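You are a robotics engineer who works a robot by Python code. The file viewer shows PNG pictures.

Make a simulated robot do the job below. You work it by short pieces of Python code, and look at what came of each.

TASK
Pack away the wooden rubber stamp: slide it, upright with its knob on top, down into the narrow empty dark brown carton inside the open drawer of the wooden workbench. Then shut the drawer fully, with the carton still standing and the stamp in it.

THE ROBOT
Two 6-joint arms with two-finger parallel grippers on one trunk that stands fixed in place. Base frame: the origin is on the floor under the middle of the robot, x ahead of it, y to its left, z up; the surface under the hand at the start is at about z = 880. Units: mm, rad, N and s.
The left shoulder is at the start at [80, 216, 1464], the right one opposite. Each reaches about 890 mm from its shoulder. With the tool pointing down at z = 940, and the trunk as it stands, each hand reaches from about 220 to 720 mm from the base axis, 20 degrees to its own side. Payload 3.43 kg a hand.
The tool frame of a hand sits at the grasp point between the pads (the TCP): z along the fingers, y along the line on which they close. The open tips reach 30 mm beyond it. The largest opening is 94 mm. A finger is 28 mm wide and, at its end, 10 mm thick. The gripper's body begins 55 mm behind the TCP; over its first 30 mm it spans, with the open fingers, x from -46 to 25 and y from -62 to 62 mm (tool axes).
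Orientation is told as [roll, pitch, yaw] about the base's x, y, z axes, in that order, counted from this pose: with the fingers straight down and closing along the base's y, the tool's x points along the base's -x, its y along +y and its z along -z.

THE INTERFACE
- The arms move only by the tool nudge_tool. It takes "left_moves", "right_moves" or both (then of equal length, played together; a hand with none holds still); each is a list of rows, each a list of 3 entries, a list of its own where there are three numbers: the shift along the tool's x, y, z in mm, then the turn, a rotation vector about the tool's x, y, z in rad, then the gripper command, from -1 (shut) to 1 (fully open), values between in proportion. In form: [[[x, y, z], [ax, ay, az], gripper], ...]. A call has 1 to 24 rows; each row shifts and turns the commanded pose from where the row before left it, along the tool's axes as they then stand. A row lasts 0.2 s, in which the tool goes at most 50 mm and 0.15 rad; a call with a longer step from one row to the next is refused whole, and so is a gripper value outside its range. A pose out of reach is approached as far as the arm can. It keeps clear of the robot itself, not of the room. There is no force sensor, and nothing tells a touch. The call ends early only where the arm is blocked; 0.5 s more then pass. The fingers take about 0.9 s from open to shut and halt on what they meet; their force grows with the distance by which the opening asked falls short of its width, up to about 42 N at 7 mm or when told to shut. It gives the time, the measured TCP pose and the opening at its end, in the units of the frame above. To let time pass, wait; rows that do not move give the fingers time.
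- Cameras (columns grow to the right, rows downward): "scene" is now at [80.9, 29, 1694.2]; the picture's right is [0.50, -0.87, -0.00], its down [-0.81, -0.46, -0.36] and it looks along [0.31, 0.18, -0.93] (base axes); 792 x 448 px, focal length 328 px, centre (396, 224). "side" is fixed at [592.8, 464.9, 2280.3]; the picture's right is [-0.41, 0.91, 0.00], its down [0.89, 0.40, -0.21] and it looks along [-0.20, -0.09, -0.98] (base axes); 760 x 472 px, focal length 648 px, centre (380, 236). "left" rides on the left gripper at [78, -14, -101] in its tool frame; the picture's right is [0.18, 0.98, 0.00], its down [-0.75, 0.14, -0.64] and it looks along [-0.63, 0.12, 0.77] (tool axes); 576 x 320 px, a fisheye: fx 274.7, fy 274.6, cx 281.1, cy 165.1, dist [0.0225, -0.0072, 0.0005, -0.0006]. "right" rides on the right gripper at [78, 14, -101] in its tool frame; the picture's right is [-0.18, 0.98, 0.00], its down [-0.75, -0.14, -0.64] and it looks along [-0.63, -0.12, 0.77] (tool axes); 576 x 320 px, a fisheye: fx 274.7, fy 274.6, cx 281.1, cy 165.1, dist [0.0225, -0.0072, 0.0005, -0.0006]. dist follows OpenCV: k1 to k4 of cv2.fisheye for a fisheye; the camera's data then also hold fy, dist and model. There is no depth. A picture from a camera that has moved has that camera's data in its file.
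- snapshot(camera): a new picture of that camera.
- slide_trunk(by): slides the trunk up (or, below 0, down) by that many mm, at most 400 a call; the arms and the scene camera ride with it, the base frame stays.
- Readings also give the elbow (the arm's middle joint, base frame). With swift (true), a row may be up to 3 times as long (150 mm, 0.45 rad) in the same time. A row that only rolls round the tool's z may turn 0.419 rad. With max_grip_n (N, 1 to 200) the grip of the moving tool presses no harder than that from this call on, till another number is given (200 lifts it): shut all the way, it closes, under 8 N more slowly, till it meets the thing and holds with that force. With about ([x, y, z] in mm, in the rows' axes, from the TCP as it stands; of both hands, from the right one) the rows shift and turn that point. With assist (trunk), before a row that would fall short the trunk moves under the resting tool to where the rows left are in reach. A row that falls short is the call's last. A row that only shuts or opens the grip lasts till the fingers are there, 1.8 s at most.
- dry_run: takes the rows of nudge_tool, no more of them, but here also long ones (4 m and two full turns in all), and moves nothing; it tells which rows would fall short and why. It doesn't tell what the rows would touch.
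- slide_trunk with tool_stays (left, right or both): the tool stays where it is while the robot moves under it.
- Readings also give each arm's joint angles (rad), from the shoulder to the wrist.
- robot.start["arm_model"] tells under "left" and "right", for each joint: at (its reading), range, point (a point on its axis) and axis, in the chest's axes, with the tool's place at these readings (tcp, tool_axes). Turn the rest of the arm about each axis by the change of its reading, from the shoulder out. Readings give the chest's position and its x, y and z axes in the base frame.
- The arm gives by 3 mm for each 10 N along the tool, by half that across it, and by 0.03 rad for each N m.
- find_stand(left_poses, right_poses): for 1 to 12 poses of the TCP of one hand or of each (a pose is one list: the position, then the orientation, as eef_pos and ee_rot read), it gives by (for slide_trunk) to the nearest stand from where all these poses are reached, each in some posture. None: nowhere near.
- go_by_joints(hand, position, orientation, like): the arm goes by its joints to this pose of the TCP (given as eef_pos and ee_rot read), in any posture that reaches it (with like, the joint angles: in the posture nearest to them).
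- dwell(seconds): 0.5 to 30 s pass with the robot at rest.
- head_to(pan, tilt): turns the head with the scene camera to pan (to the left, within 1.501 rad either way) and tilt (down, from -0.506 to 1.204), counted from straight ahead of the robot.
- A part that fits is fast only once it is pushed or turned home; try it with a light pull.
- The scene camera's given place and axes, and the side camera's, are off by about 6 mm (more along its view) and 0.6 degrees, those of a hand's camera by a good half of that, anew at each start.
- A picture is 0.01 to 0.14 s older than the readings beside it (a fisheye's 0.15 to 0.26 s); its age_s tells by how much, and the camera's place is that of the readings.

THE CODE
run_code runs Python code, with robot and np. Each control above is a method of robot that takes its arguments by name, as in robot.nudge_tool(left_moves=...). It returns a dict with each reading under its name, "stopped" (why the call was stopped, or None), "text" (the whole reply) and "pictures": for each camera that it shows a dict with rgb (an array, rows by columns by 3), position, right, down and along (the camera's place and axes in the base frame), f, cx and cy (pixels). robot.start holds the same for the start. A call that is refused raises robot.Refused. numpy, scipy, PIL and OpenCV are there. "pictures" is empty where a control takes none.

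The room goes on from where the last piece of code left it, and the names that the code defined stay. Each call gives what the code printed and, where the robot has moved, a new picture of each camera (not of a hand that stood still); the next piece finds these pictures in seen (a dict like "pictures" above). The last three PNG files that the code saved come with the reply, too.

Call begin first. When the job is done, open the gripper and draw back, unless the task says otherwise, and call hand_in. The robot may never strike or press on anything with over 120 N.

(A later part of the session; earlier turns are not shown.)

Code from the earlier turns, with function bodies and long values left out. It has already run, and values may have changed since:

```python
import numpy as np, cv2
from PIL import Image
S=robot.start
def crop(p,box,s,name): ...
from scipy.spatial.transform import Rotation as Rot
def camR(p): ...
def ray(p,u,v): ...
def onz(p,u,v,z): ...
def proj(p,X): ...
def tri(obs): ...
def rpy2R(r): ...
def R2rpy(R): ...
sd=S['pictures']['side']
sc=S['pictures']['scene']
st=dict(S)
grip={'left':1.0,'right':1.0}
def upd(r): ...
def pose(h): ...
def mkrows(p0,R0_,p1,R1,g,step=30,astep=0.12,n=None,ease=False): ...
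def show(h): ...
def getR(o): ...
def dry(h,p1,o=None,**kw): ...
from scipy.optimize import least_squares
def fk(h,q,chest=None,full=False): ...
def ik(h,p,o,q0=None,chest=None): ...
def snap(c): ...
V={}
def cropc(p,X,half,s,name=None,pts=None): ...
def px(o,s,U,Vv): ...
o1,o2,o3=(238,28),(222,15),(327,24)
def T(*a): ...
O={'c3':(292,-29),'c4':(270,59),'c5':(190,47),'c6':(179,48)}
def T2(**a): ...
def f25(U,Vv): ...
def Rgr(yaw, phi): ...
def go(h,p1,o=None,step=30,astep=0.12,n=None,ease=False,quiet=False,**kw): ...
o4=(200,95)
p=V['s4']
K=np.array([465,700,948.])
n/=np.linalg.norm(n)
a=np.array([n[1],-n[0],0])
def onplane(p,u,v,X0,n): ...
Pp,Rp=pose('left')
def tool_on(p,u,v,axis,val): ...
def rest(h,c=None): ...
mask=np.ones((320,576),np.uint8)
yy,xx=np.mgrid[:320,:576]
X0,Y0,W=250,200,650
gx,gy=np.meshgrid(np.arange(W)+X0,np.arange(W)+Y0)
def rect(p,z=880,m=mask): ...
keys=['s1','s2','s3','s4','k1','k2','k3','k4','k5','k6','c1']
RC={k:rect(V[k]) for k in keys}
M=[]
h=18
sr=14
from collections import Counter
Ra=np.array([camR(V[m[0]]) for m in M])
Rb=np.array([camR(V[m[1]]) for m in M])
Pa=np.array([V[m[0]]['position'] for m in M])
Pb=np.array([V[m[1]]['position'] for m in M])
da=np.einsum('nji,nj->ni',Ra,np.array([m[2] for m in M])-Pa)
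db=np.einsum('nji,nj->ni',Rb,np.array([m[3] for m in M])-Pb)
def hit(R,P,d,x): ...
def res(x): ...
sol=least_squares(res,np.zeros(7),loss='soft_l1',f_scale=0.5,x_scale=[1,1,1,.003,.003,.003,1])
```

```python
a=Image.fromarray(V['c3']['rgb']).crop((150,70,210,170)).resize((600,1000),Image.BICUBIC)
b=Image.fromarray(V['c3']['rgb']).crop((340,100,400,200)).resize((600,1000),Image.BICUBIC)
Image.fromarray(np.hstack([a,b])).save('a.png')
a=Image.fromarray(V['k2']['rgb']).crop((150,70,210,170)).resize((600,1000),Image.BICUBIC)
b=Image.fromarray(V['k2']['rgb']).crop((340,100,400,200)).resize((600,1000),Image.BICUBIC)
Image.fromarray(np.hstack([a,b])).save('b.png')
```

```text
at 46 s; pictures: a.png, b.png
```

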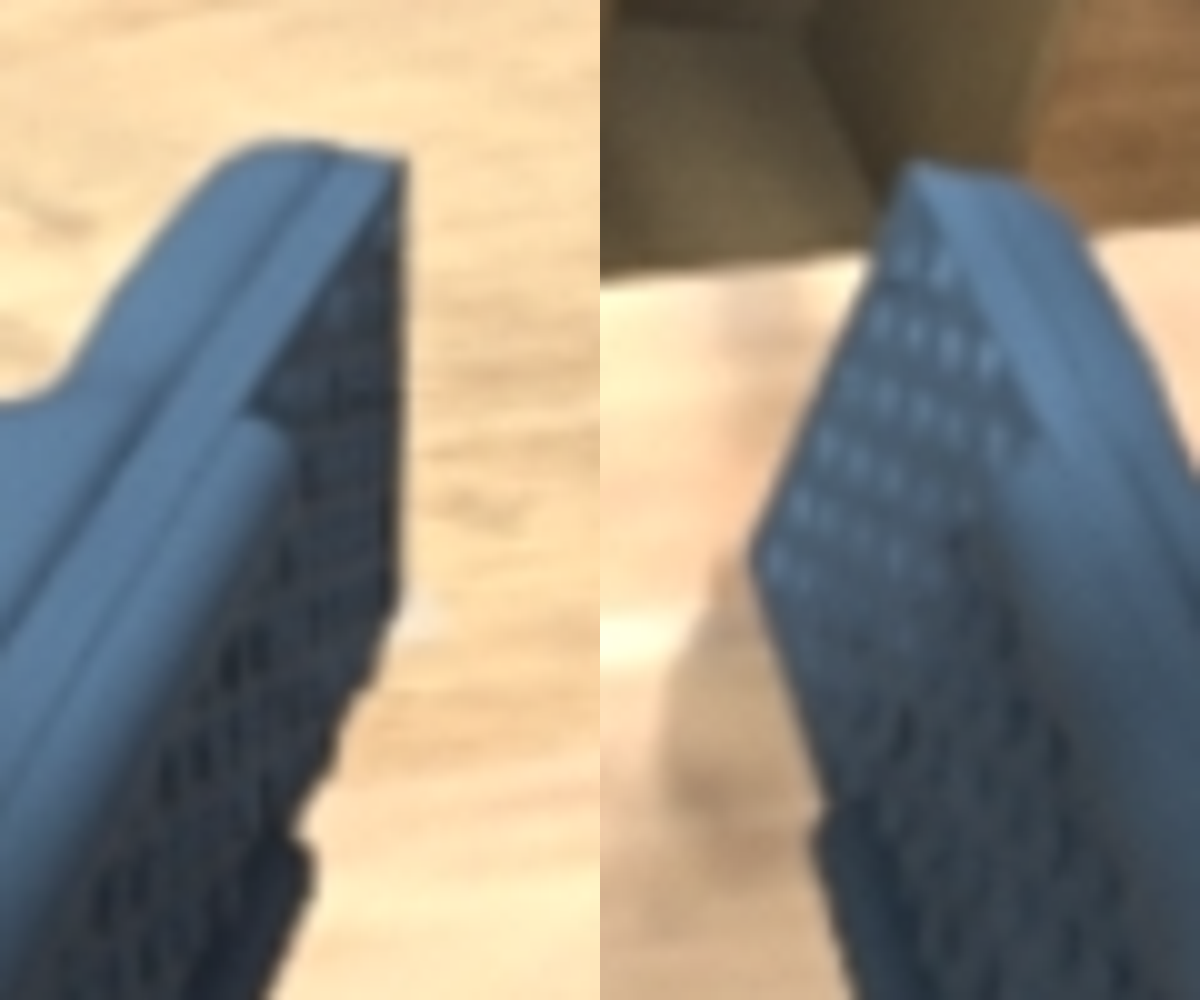

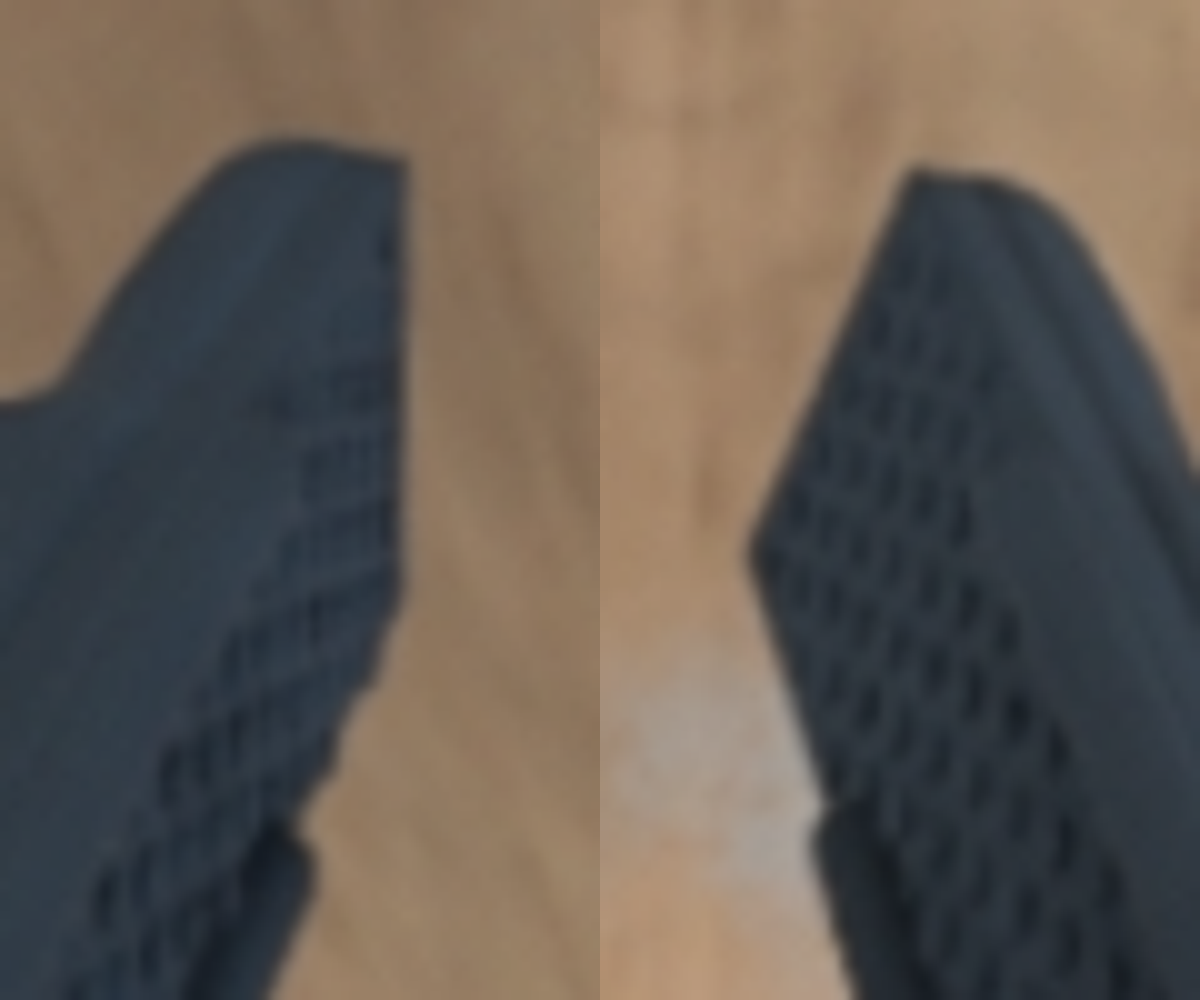

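```python
kk=['k1','k2','k3','k4','k5','k6']
tm=np.mean([V[k]['tcp'][1].T@(V[k]['position']-V[k]['tcp'][0]) for k in kk],0)
Rm=Rot.from_matrix([V[k]['tcp'][1].T@camR(V[k]) for k in kk]).mean().as_matrix()
print('mount',tm)
tips_uv=np.array([(190.8,85.7),(190.3,129.5),(371.3,116.3),(355.0,155.5)])
ia=np.array([keys.index(m[0]) for m in M]); ib=np.array([keys.index(m[1]) for m in M])
def mk(p,Rc,t):
    q=dict(p); q['position']=t; q['right'],q['down'],q['along']=Rc.T; return q
def hit2(R,P,d,x,idx):
    nz=x[9:].reshape(-1,6); Rn=Rot.from_rotvec(nz[:,3:]).as_matrix()[idx]
    o=P+R@x[:3]+nz[idx,:3]; dd=np.einsum('nij,nj->ni',Rn@R,d@Rot.from_rotvec(x[3:6]).as_matrix().T)
    return o+dd*((880+x[6]-o[:,2])/dd[:,2])[:,None]
def res2(x):
    w=14+x[7]; yy=46.85+x[8]
    pc=mk(V['k1'],Rm@Rot.from_rotvec(x[3:6]).as_matrix(),tm+Rm@x[:3])
    e=(proj(pc,[(w,-yy,30),(-w,-yy,30),(w,yy,30),(-w,yy,30)])-tips_uv).ravel()
    nz=x[9:].reshape(-1,6)
    r=(hit2(Ra,Pa,da,x,ia)-hit2(Rb,Pb,db,x,ib))[:,:2].ravel()/0.8
    r=r/(1+r**2)**.25
    return np.r_[r,e/0.8,x[:3]/4,x[3:6]/0.007,x[6]/3,x[7]/1.5,x[8]/3,(nz[:,:3]/0.7).ravel(),(nz[:,3:]/0.002).ravel()]
xs=np.r_[1,1,1,.003,.003,.003,1,1,1,np.tile([1,1,1,.003,.003,.003],len(keys))]
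sol=least_squares(res2,np.zeros(len(xs)),x_scale=xs); CAL=sol.x
print('t cam',CAL[:3],'t tool',Rm@CAL[:3],'rot deg',np.degrees(CAL[3:6]),'z,w,d',CAL[6:9],'median',0.8*np.median(abs(sol.fun[:2*len(M)])),'tips',sol.fun[2*len(M):2*len(M)+8]*.8)
print(CAL[9:].reshape(-1,6)*[1,1,1,1000,1000,1000])
def cal(p,k=None):
    R=camR(p); t=p['position']+R@CAL[:3]; R=R@Rot.from_rotvec(CAL[3:6]).as_matrix()
    if k in keys:
        nz=CAL[9:].reshape(-1,6)[keys.index(k)]; t=t+nz[:3]; R=Rot.from_rotvec(nz[3:]).as_matrix()@R
    return mk(p,R,t)
C={k:cal(V[k],k) for k in V if V[k].get('model')=='fisheye'}
O.update(s1=o1,s2=o2,s3=o3,s4=o4)
def T3(**a): return tri([(C[k],*px(O[k],6 if k[0]=='c' else 7,*uv)) for k,uv in a.items()])
print('knob',T3(s1=(526,540),s2=(547,570),s3=(622,587),s4=(388,562)))
print('top near right',T3(s1=(445,192),s2=(455,142),s3=(458,150),s4=(697,205)))
print('top near left',T3(s1=(636,226),s2=(700,185),s3=(657,218),s4=(642,307)))
print('top far right',T3(s1=(368,558),s2=(368,604),s3=(298,592),s4=(195,120)))
print('rim near right',T3(c3=(410,255),c4=(455,235),c5=(378,222),c6=(363,212)))
print('rim near left',T3(c3=(717,338),c4=(750,287),c5=(727,262),c6=(708,248)))
print('rim far right',T3(c4=(287,800),c5=(338,829),c6=(339,813)))
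print('rim far left',T3(c4=(527,820),c5=(607,850),c6=(610,835)))
print('bot near right',T3(c3=(314,197),c4=(385,73),c5=(417,74),c6=(412,67)))
print('bot near left',T3(c3=(570,255),c4=(622,114),c5=(688,105),c6=(686,93)))
for uv in [(480,452),(600,437),(830,413),(1100,378)]:
    X=onz(C['c3'],*f25(*uv),880+CAL[6]); print('top edge',X,X[0]+X[1])
```

```text
mount [  76.888  -14.315 -101.077]
t cam [ 1.036 -1.751  6.34 ] t tool [-2.489  1.517  5.986] rot deg [-0.225  0.043 -0.231] z,w,d [-0.98  -0.446  1.072] median 0.08918159812425056 tips [-0.197 -0.197 -0.071  0.165 -0.016  0.2   -0.358 -0.262]
[[ 0.013  0.413  0.251  1.249  0.706 -1.67 ]
 [-0.793 -0.755  1.742  0.279  1.288 -0.757]
 [ 0.18  -0.209 -0.11  -0.969 -1.183 -0.485]
 [-0.149 -0.009  0.843  1.213  0.572  0.64 ]
 [ 0.419  0.473 -0.59   1.206 -1.054 -0.605]
 [ 0.205 -0.482 -0.5   -0.295 -0.941  0.412]
 [-0.247  0.147  0.822  1.452 -0.171 -0.928]
 [ 0.538 -0.271 -1.266  1.21   0.704  0.724]
 [ 0.089  0.131 -0.125  0.35  -1.007  1.596]
 [ 0.079 -0.221 -0.019 -0.145 -0.777  0.253]
 [-0.333  0.783 -0.995 -0.506 -0.373  1.801]]
knob (array([467.602, 703.824, 939.218]), [0.1, 0.3, 0.3, 0.3])
top near right (array([447.223, 678.228, 894.17 ]), [0.3, 0.4, 0.0, 0.8])
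top near left (array([434.948, 702.922, 893.998]), [0.4, 0.2, 0.2, 0.1])
top far right (array([500.339, 705.578, 893.022]), [0.4, 0.6, 0.5, 0.3])
rim near right (array([323.858, 302.234, 786.64 ]), [0.6, 0.3, 0.8, 0.5])
rim near left (array([298.823, 347.837, 785.437]), [0.4, 0.3, 1.0, 0.7])
rim far right (array([429.941, 361.912, 789.32 ]), [0.2, 1.1, 0.9])
rim far left (array([406.841, 408.84 , 785.754]), [0.3, 0.8, 1.0])
bot near right (array([323.616, 302.413, 717.137]), [0.7, 0.7, 1.0, 0.9])
bot near left (array([298.731, 346.671, 715.508]), [0.5, 0.7, 1.1, 0.7])
top edge [497.174 255.362 879.02 ] 752.5362450090722
top edge [467.997 283.399 879.02 ] 751.3957514445937
top edge [419.278 333.095 879.02 ] 752.3725567693555
top edge [356.28  394.081 879.02 ] 750.361245334587
at 46 s; pictures: none, as the robot has not moved
```

```python
ZB=880+CAL[6]
ctool=mk(V['k1'],Rm@Rot.from_rotvec(CAL[3:6]).as_matrix(),tm+Rm@CAL[:3])
def tool_on(u,v,axis,val):
    d=ray(ctool,u,v); o=ctool['position']; return o+d*(val-o[axis])/d[axis]
for uv in [(188,650),(270,490),(1127,592),(1173,735),(215,685),(150,790),(1150,755),(1185,795)]: print('body',uv,tool_on(*f25(*uv),0,25),tool_on(*f25(*uv),0,20))
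for uv in [(476,213),(440,211),(425,220),(387,273),(355,278),(300,350),(235,447),(220,447),(186,515)]: print('-y finger side',uv,tool_on(*f25(*uv),0,13.5))
for uv in [(928,291),(955,296),(970,310),(1002,372),(1030,383),(1118,560),(1138,565)]: print('+y finger side',uv,tool_on(*f25(*uv),0,13.5))
K=np.array([467.6,703.8,939.2]); p=C['s4']; n=K-p['position']; n[2]=0; n/=np.linalg.norm(n); a=np.array([n[1],-n[0],0])
for uv in [(368,707),(270,640),(505,650),(252,580),(523,555),(260,525),(356,355),(472,370),(366,220),(497,235)]:
    X=onplane(p,*px(o4,7,*uv),K,n); print(uv,round((X-K)@a,1),round(X[2]-ZB,1))
crop(V['side0'],(470,260,570,340),10,'a.png')
crop(snap('scene'),(200,90,300,170),10,'b.png')
Image.fromarray(V['k6']['rgb'][:160,:160]).resize((800,800),Image.BICUBIC).save('c.png')
```

```text
body (188, 650) [ 25.    -45.639 -74.679] [ 20.    -48.963 -72.614]
body (270, 490) [ 25.    -45.519 -56.43 ] [ 20.    -48.831 -52.517]
body (1127, 592) [ 25.     46.521 -56.391] [ 20.     52.525 -52.474]
body (1173, 735) [ 25.     44.842 -74.969] [ 20.     50.676 -72.932]
body (215, 685) [ 25.    -41.9   -76.923] [ 20.    -44.846 -75.084]
body (150, 790) [ 25.    -44.027 -86.938] [ 20.    -47.188 -86.113]
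body (1150, 755) [ 25.     40.532 -76.787] [ 20.     45.93  -74.935]
body (1185, 795) [ 25.     43.653 -81.671] [ 20.     49.367 -80.312]
-y finger side (476, 213) [ 13.5   -48.156  30.433]
-y finger side (440, 211) [ 13.5   -55.595  29.422]
-y finger side (425, 220) [ 13.5  -57.15  24.64]
-y finger side (387, 273) [ 13.5   -56.596   3.109]
-y finger side (355, 278) [ 13.5  -61.53   0.28]
-y finger side (300, 350) [ 13.5  -61.54 -20.93]
-y finger side (235, 447) [ 13.5   -61.276 -41.853]
-y finger side (220, 447) [ 13.5   -63.402 -42.354]
-y finger side (186, 515) [ 13.5   -62.189 -53.737]
+y finger side (928, 291) [13.5   47.954 30.21 ]
+y finger side (955, 296) [13.5   54.828 30.758]
+y finger side (970, 310) [13.5   56.868 25.679]
+y finger side (1002, 372) [13.5   56.243  3.32 ]
+y finger side (1030, 383) [13.5   62.032  1.45 ]
+y finger side (1118, 560) [ 13.5    61.477 -41.378]
+y finger side (1138, 565) [ 13.5    65.426 -42.131]
(368, 707) 0.0 77.3
(270, 640) 11.9 71.0
(505, 650) -14.6 68.7
(252, 580) 14.9 64.2
(523, 555) -15.5 57.0
(260, 525) 15.0 57.5
(356, 355) 6.8 34.6
(472, 370) -7.1 34.5
(366, 220) 8.1 16.1
(497, 235) -8.2 15.8
at 46 s; pictures: a.png, b.png, c.png
```

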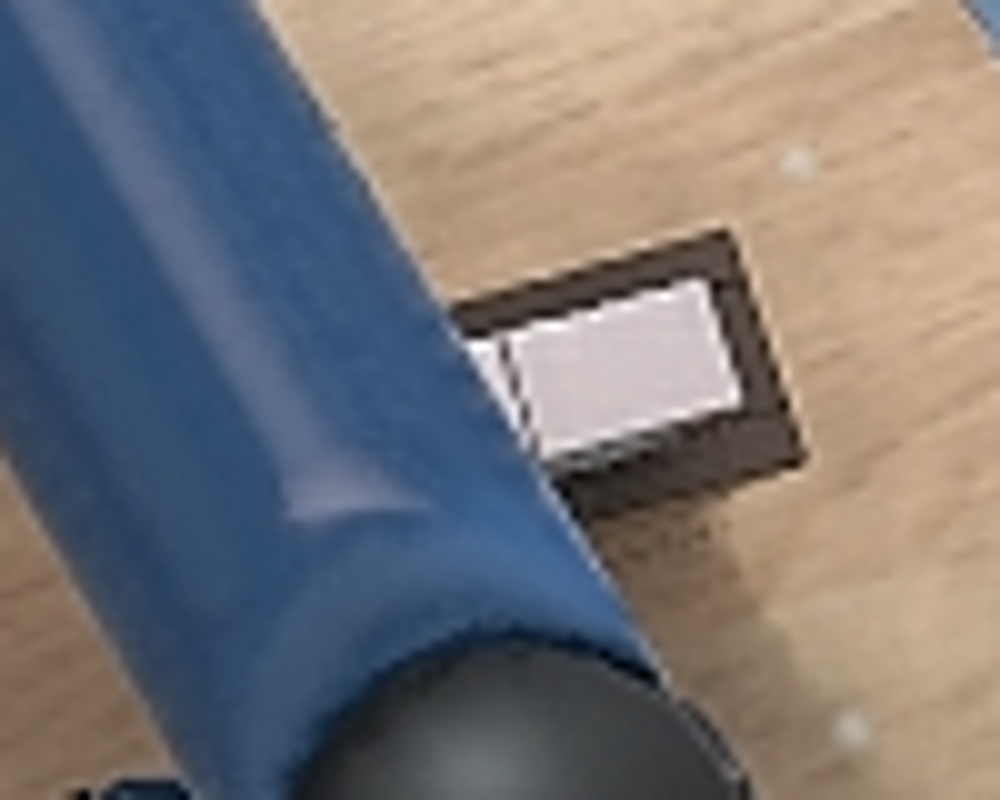

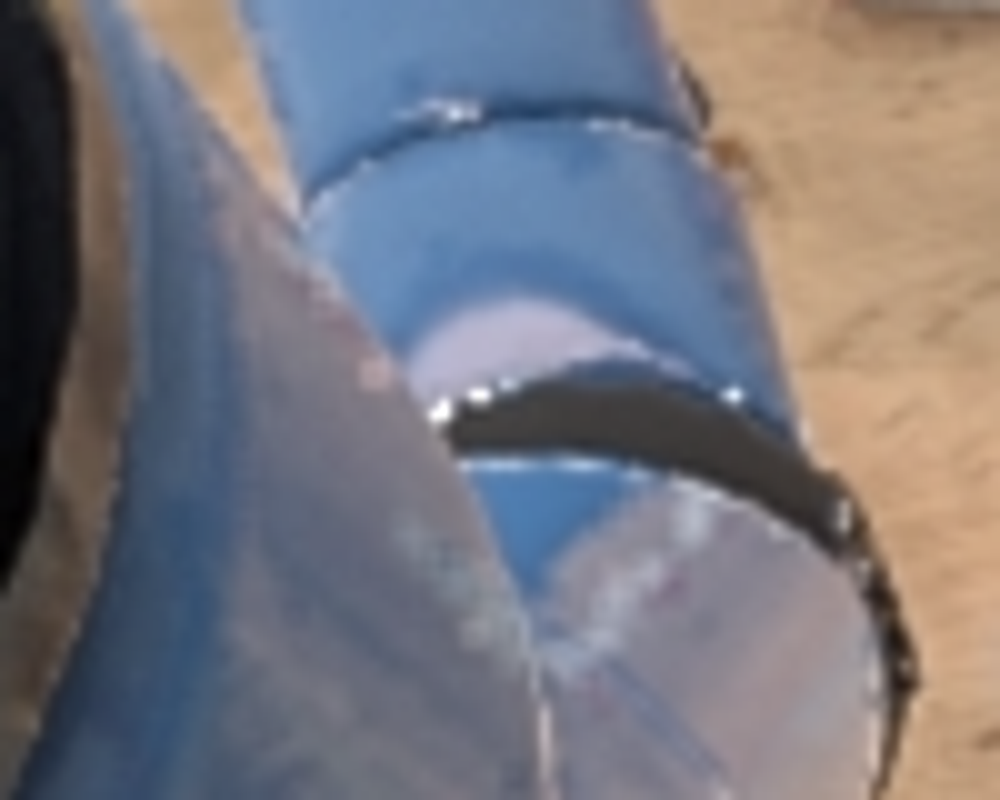

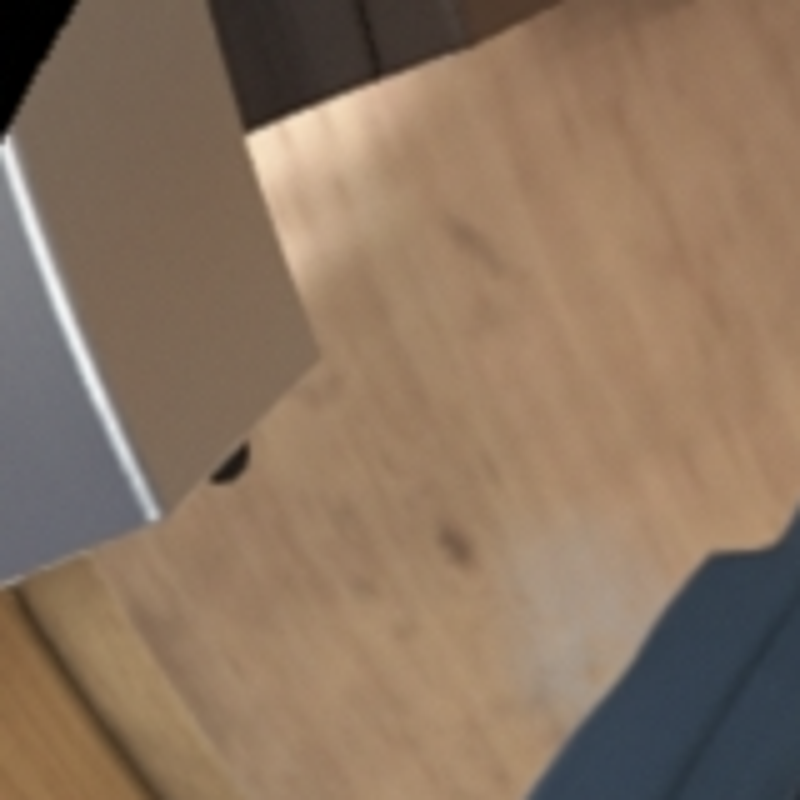

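```python
print('top corner',tri([(C['k6'],32,104),(sd,320+728/4,200+448/4)]))
print('top corner scene',tri([(sc,190+215/4,50+228/4),(sd,320+728/4,200+448/4)]))
print('lower corner',tri([(C['k6'],64,71),(sc,190+236/4,50+290/4)]))
for z in (960,1050,1080):
    print(z,[onz(sd,320+u/4,200+v/4,z)[:2].round() for u,v in [(712,398),(728,448),(898,403),(882,352)]])
for z in (880,950):
    print(z,[onz(sd,320+u/4,200+v/4,z)[:2].round() for u,v in [(690,402),(715,490),(922,425),(892,333)]])
s0=V['scene0']
print('drawer front right end',tri([(s0,582,210),(sd,80,270)]))
print('bench corner',tri([(s0,588,121),(sd,47,391)]))
crop(V['scene0'],(390,130,600,280),5,'a.png')
crop(sd,(60,140,440,400),3,'b.png')
crop(seen['scene'] if 'scene' in seen else sc,(200,90,300,170),8,'c.png')
Image.fromarray(np.vstack([np.hstack([V[a]['rgb'],V[b]['rgb']]) for a,b in [('s1','s2'),('c1','c2')]])).save('c.png')
```

```text
top corner (array([ 377.824,  627.927, 1033.051]), [4.5, 4.5])
top corner scene (array([ 381.858,  626.775, 1049.401]), [3.8, 3.8])
lower corner (array([ 371.568,  630.425, 1000.632]), [2.3, 2.3])
960 [array([350., 619.]), array([370., 636.]), array([313., 706.]), array([292., 689.])]
1050 [array([366., 608.]), array([385., 624.]), array([332., 690.]), array([312., 674.])]
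1080 [array([372., 605.]), array([390., 620.]), array([338., 684.]), array([319., 669.])]
880 [array([342., 618.]), array([380., 648.]), array([302., 737.]), array([262., 704.])]
950 [array([354., 611.]), array([391., 639.]), array([316., 723.]), array([278., 692.])]
drawer front right end (array([ 653.516, -236.396,  862.202]), [0.5, 0.5])
bench corner (array([ 896.705, -144.202,  917.408]), [0.6, 0.6])
at 46 s; pictures: a.png, b.png, c.png
```

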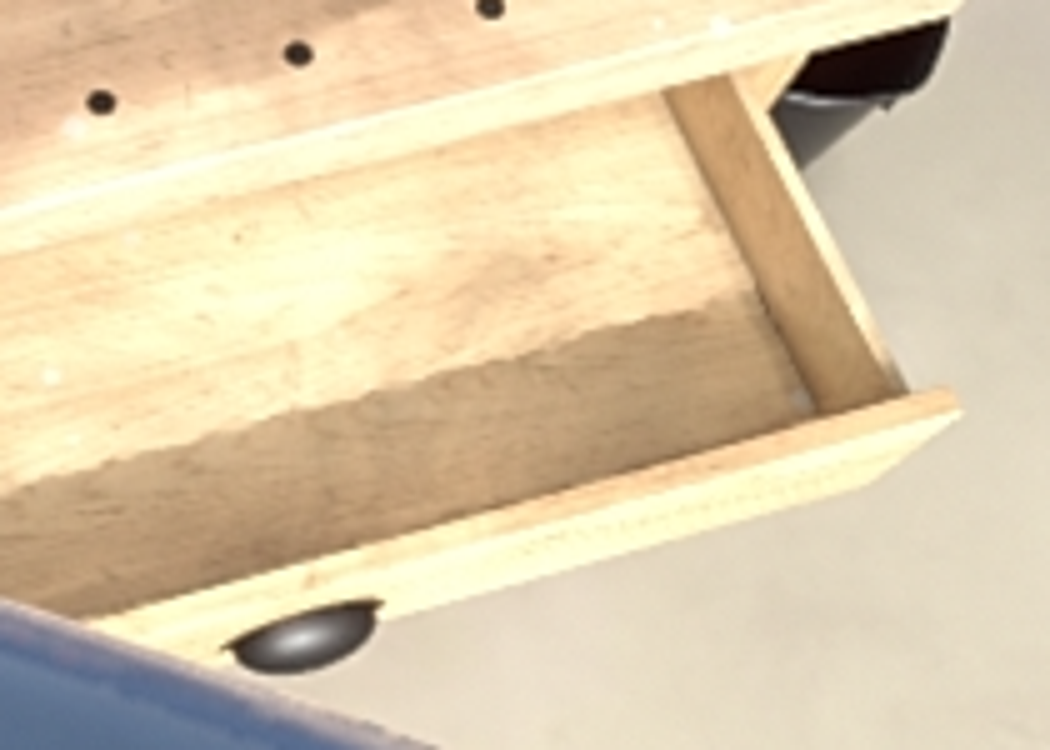

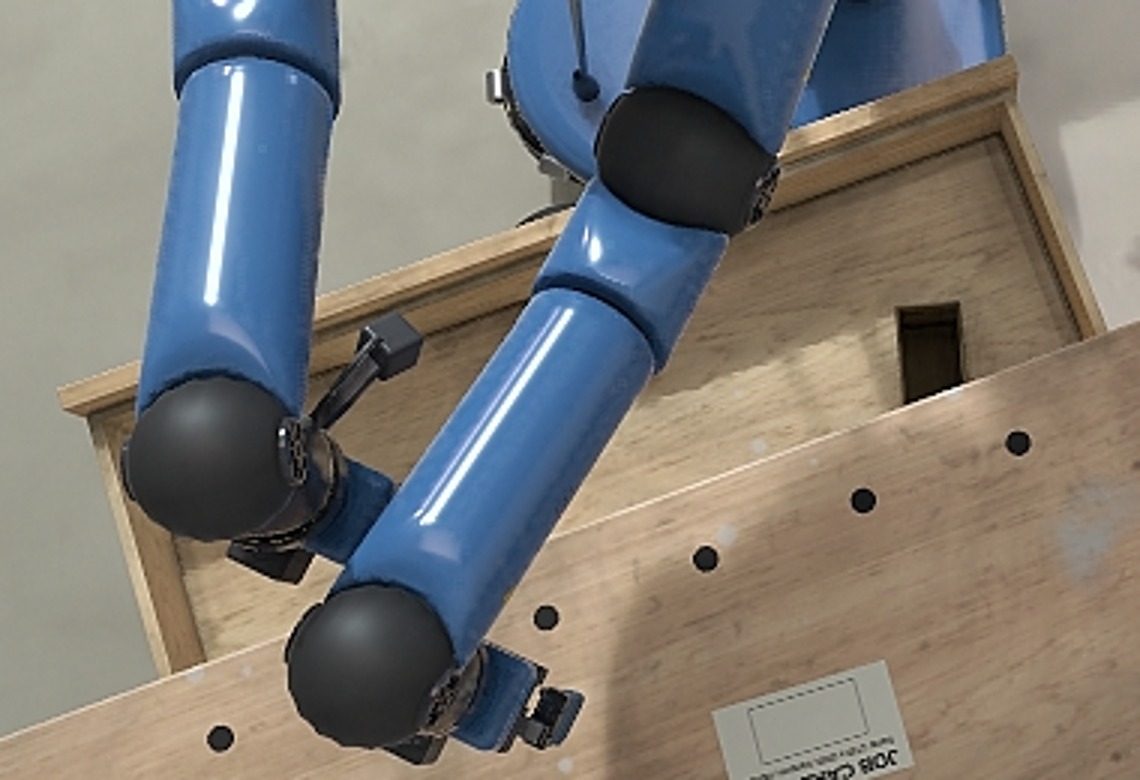

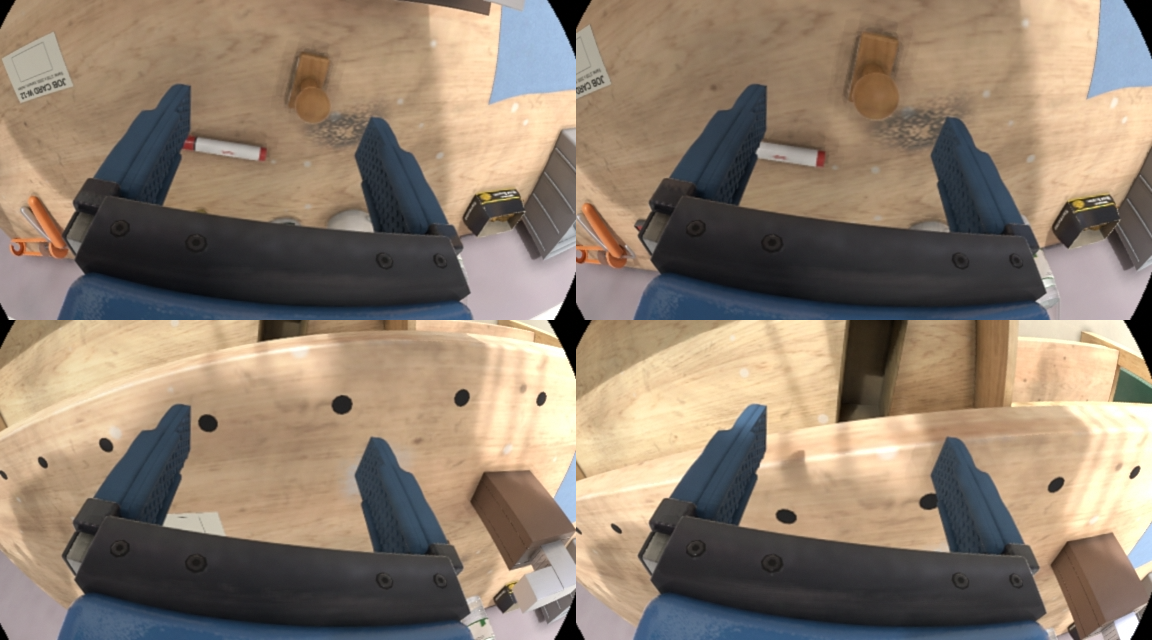

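```python
def setgrip(h,gap=None,g=None,n=2,**kw):
    if g is None: g=gap/47-1
    grip[h]=g
    upd(robot.nudge_tool(**{h+'_moves':[[[0,0,0],[0,0,0],g]]*n},**kw)); show(h)
upd(robot.slide_trunk(by=40)); show('left'); print(st['trunk travel left (down, up)'])
setgrip('left',32)
def drypath(h,wps):
    p0,Rr=pose(h); rows=[]
    for p1,o in wps:
        R1=getR(o); p1=np.array(p1,float); rows+=mkrows(p0,Rr,p1,R1,grip[h],n=1); p0,Rr=p1,R1
    return robot.dry_run(**{h+'_moves':rows})['text']
HC=np.radians(29.4); ac=np.array([np.cos(HC),np.sin(HC),0]); NE=np.array([311.3,325.0,0])
for phi in (12,15,18):
    Rg=Rgr(HC,np.radians(phi))
    def kp(s,z): return NE+s*ac+[0,0,z]-20*Rg[:,2]
    wps=[([480,500,1030],Rg),(kp(36,985),Rg),(kp(30,940),Rg),(kp(30,880),Rg),(kp(41,860),Rg),(kp(41,820),Rg),(kp(41,778),Rg)]
    print(phi,drypath('left',wps))
    for p,_ in wps: q,e=ik('left',np.array(p),Rg); print('   ',q,e,fk('left',q,full=True)[2][3])
```

```text
left t 47.4 pos [481.7, 658.9, 1078.8] rot [0.2, -0.005, -1.103] gap 93.7 q [0.862, 0.634, 0.0, 1.206, 0.08, -1.655, -1.948] elbow [240.3, 403.5, 1231.5] chest z 1501.6 stopped None
[-835.0, 5.0]
left t 48.5 pos [481.2, 657.6, 1079.8] rot [0.2, -0.005, -1.103] gap 31.7 q [0.86, 0.634, 0.0, 1.206, 0.08, -1.656, -1.948] elbow [240.3, 403.5, 1231.5] chest z 1502.2 stopped None
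12 every row is in reach
    [ 0.628  0.277  0.     1.618  0.024 -1.688 -1.681] 0.0 [ 189.903  295.259 1164.035]
    [ 0.439 -0.294  0.     2.17  -0.016 -1.667 -1.499] 0.0 [  17.653  186.391 1144.849]
    [ 0.437 -0.326  0.     2.053 -0.016 -1.518 -1.495] 0.0 [   7.22   181.665 1147.27 ]
    [ 0.437 -0.318  0.     1.858 -0.016 -1.332 -1.492] 0.0 [  10.066  182.992 1146.568]
    [ 0.44  -0.278  0.     1.764 -0.016 -1.277 -1.495] 0.0 [  22.83   188.709 1143.791]
    [ 0.44  -0.25   0.     1.611 -0.017 -1.153 -1.493] 0.0 [  32.151  193.097 1142.105]
    [ 0.44  -0.204  0.     1.43  -0.018 -1.018 -1.49 ] 0.0 [  47.1    200.136 1140.029]
15 every row is in reach
    [ 0.631  0.248  0.     1.652  0.03  -1.64  -1.683] 0.0 [ 181.55   289.612 1160.19 ]
    [ 0.435 -0.329  0.     2.188 -0.02  -1.598 -1.496] 0.0 [   6.292  181.396 1147.49 ]
    [ 0.433 -0.359  0.     2.068 -0.021 -1.448 -1.491] 0.0 [  -3.437  177.086 1150.118]
    [ 0.433 -0.347  0.     1.871 -0.022 -1.263 -1.487] 0.0 [   0.312  178.817 1149.058]
    [ 0.437 -0.308  0.     1.778 -0.021 -1.21  -1.489] 0.0 [  13.295  184.51  1145.805]
    [ 0.437 -0.277  0.     1.624 -0.022 -1.086 -1.486] 0.0 [  23.084  189.076 1143.722]
    [ 0.437 -0.23   0.     1.443 -0.024 -0.952 -1.483] 0.0 [  38.45   196.245 1141.126]
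18 left hand would fall short: row 3, 4 (row 3: the arm would meet the robot's body; short by 25.0 mm and 0.0 rad; another posture of the arm reaches the last pose; with assist the robot looks for a place from which the rows are in reach)
    [ 0.634  0.218  0.     1.683  0.037 -1.59  -1.685] 0.0 [ 173.192  283.906 1156.668]
    [ 0.431 -0.364  0.     2.202 -0.026 -1.526 -1.491] 0.0 [  -5.029  176.552 1150.562]
    [ 0.429 -0.391  0.     2.08  -0.027 -1.376 -1.485] 0.0 [ -13.912  172.729 1153.298]
    [ 0.429 -0.376  0.     1.881 -0.028 -1.192 -1.48 ] 0.0 [  -9.124  174.915 1151.772]
    [ 0.433 -0.336  0.     1.788 -0.027 -1.14  -1.483] 0.0 [   4.11   180.58  1148.035]
    [ 0.433 -0.304  0.     1.634 -0.029 -1.017 -1.479] 0.0 [  14.45   185.355 1145.515]
    [ 0.433 -0.255  0.     1.451 -0.032 -0.884 -1.474] 0.0 [  30.334  192.692 1142.38 ]
at 49 s; pictures: scene, right, left, side
```

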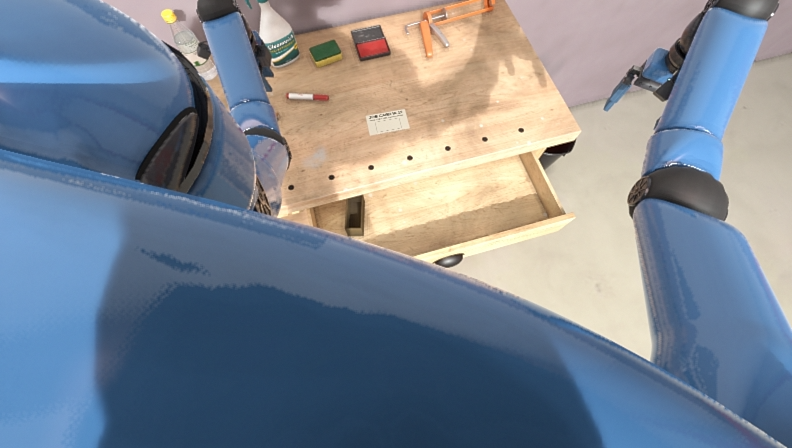

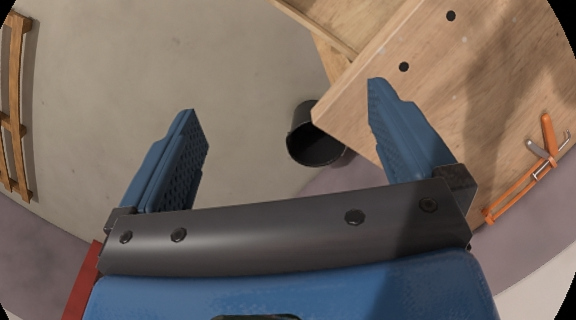

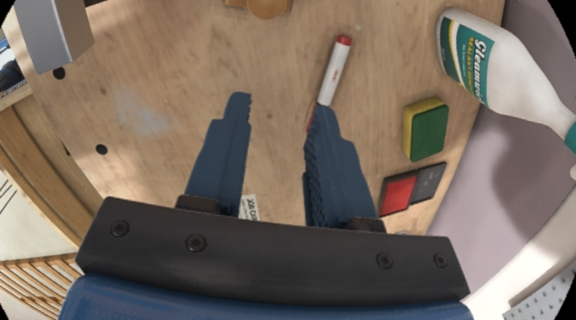

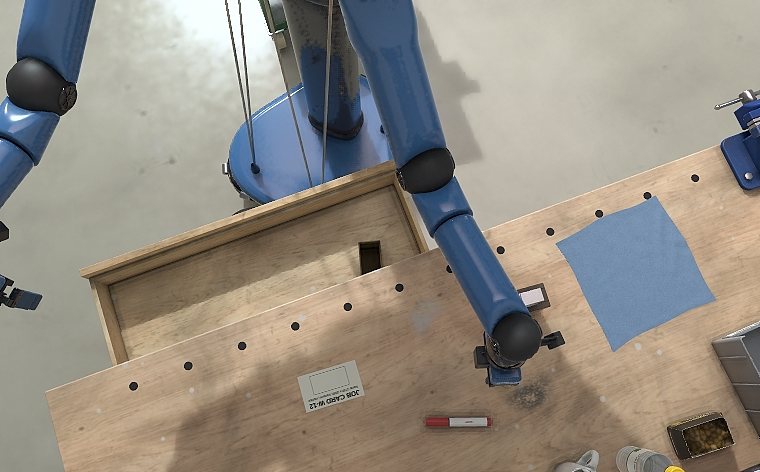

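```python
print(ik('right',np.array([500,150,990]),[0,-.45,2.356]))
go('right',[640,-60,1100],[0,0,1.0])
go('right',[560,80,1040],[0,-.3,2.356])
go('right',[500,150,990],[0,-.45,2.356])
PHI=np.radians(15); Rg=Rgr(HC,PHI)
def kp(s,z,lat=0): return NE+s*ac+lat*np.array([-ac[1],ac[0],0])+[0,0,z]-20*Rg[:,2]
go('left',[500,520,1040],Rg)
go('left',kp(40,985),Rg)
go('left',kp(37,900),Rg,step=20); V['r1']=rest('left')
V['r1R']=snap('right')
```

```text
(array([-0.56 ,  0.682,  0.   ,  0.784,  0.438, -1.574, -1.819]), 0.0)
right t 50.7 pos [640.6, -59.1, 1101.5] rot [0.003, 0.007, 0.994] gap 94.0 q [-0.274, 0.723, 0.0, 1.126, -0.003, -1.855, -0.719] elbow [340.3, -140.9, 1256.2] chest z 1502.2 stopped None
   err 1.8 0.01
right t 53.6 pos [559.0, 80.1, 1039.4] rot [-0.002, -0.297, 2.361] gap 94.0 q [-0.452, 0.688, 0.0, 0.969, 0.284, -1.747, -1.869] elbow [314.2, -99.8, 1246.9] chest z 1502.2 stopped None
   err 1.2 0.006
right t 54.8 pos [498.6, 151.1, 990.2] rot [-0.002, -0.452, 2.353] gap 94.0 q [-0.56, 0.681, 0.0, 0.787, 0.44, -1.573, -1.815] elbow [298.0, -79.7, 1245.0] chest z 1503.4 stopped None
   err 1.8 0.005
left t 56.3 pos [498.8, 520.4, 1039.8] rot [0.263, 0.003, -1.057] gap 31.7 q [0.641, 0.33, 0.0, 1.567, 0.03, -1.635, -1.693] elbow [204.5, 306.1, 1172.4] chest z 1503.4 stopped None
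   err 1.3 0.003
left t 58.7 pos [345.1, 343.2, 1005.2] rot [0.263, 0.003, -1.059] gap 31.7 q [0.431, -0.309, 0.0, 2.175, -0.024, -1.602, -1.494] elbow [11.8, 183.8, 1146.8] chest z 1503.4 stopped None
   err 3.7 0.003
left t 60.2 pos [339.8, 339.2, 919.0] rot [0.261, -0.007, -1.059] gap 31.7 q [0.435, -0.337, 0.0, 1.927, -0.014, -1.33, -1.491] elbow [1.2, 178.4, 1147.8] chest z 1503.4 stopped None
   err 1.7 0.007
at 61 s; pictures: scene, right, left, side
```

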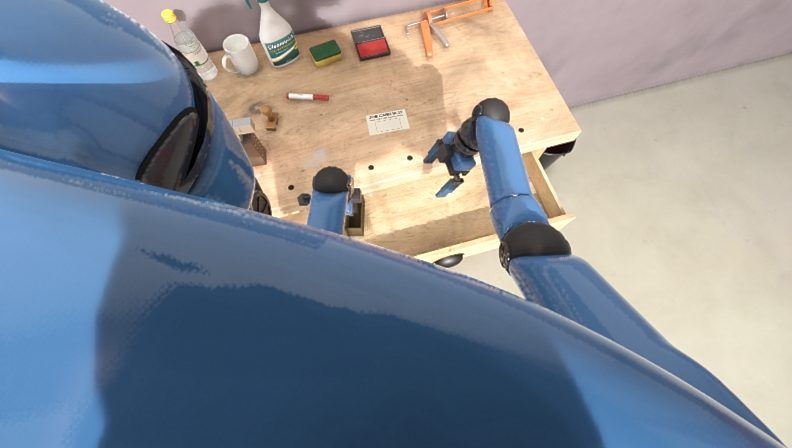

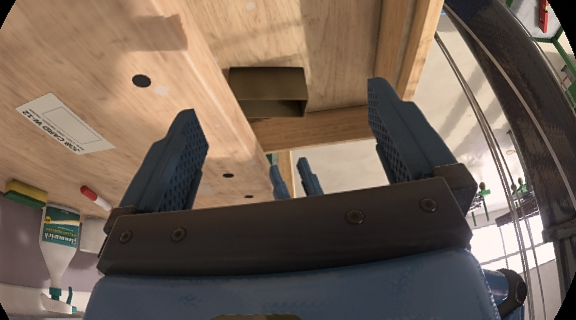

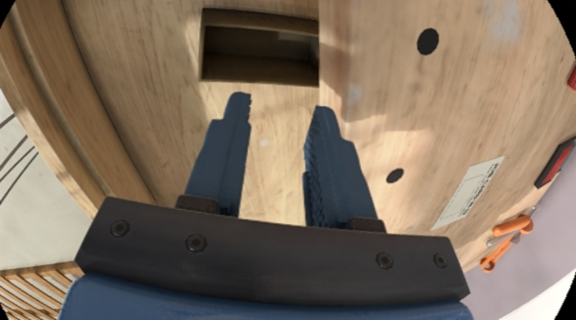

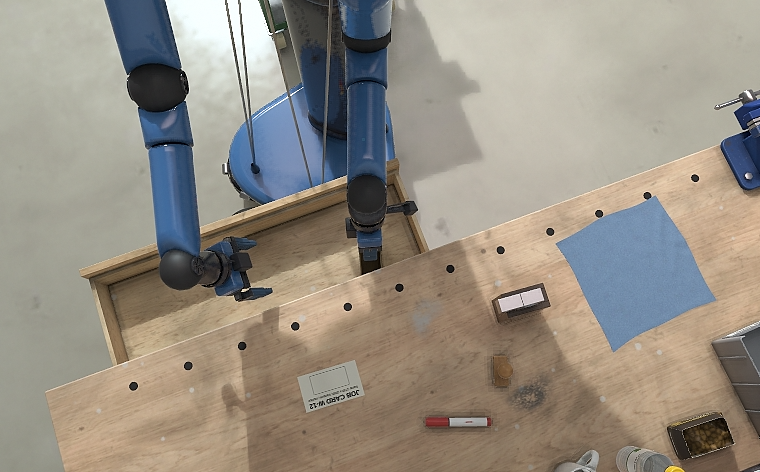

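```python
go('left',kp(39,835),Rg,step=15); V['r2']=rest('left')
go('right',[505,165,990],[0,-.55,2.356]); V['r2R']=rest('right')
from PIL import ImageDraw
def overlay(p,polys,box,s,name,rot=False):
    im=Image.fromarray(p['rgb']).crop(box); im=im.resize((im.width*s,im.height*s),Image.BICUBIC); d=ImageDraw.Draw(im)
    for P,col in polys:
        P=np.array(P,float); pts=np.vstack([np.linspace(P[i],P[i+1],12) for i in range(len(P)-1)])
        uv=(proj(p,pts)-box[:2])*s; d.line([tuple(x) for x in uv],fill=col,width=1)
    if rot: im=im.rotate(180)
    im.save(name)
lc=np.array([-ac[1],ac[0],0])
def rectp(c,a,L,Wd,z):
    l=np.array([-a[1],a[0],0]); return [c+a*i*L/2+l*j*Wd/2+[0,0,z] for i,j in [(-1,-1),(1,-1),(1,1),(-1,1),(-1,-1)]]
CC=NE+ac*61.5
model=[(rectp(CC,ac,123,52,786.5),'lime'),(rectp(CC,ac,123,52,716.3),'yellow'),([(276,476,879),(476,276,879)],'red'),([(276,476,833),(476,276,833)],'red')]
for k in('r1','r2'): C[k]=cal(V[k])
overlay(C['r1'],model,(170,0,370,130),6,'a.png')
overlay(C['r2'],model,(150,0,420,200),5,'b.png')
overlay(V['r2R'],model,(160,20,420,240),4,'c.png',True)
```

```text
left t 62.2 pos [337.8, 341.1, 854.5] rot [0.261, 0.002, -1.059] gap 31.7 q [0.436, -0.3, 0.0, 1.696, -0.024, -1.134, -1.489] elbow [14.3, 184.9, 1145.3] chest z 1503.4 stopped None
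   err 3.0 0.003
right t 63.6 pos [504.3, 166.8, 989.9] rot [0.007, -0.549, 2.349] gap 94.0 q [-0.55, 0.817, 0.0, 0.499, 0.534, -1.478, -1.899] elbow [325.9, -64.1, 1277.6] chest z 1503.4 stopped None
   err 1.9 0.007
at 64 s; pictures: scene, right, left, side, a.png, b.png, c.png
```

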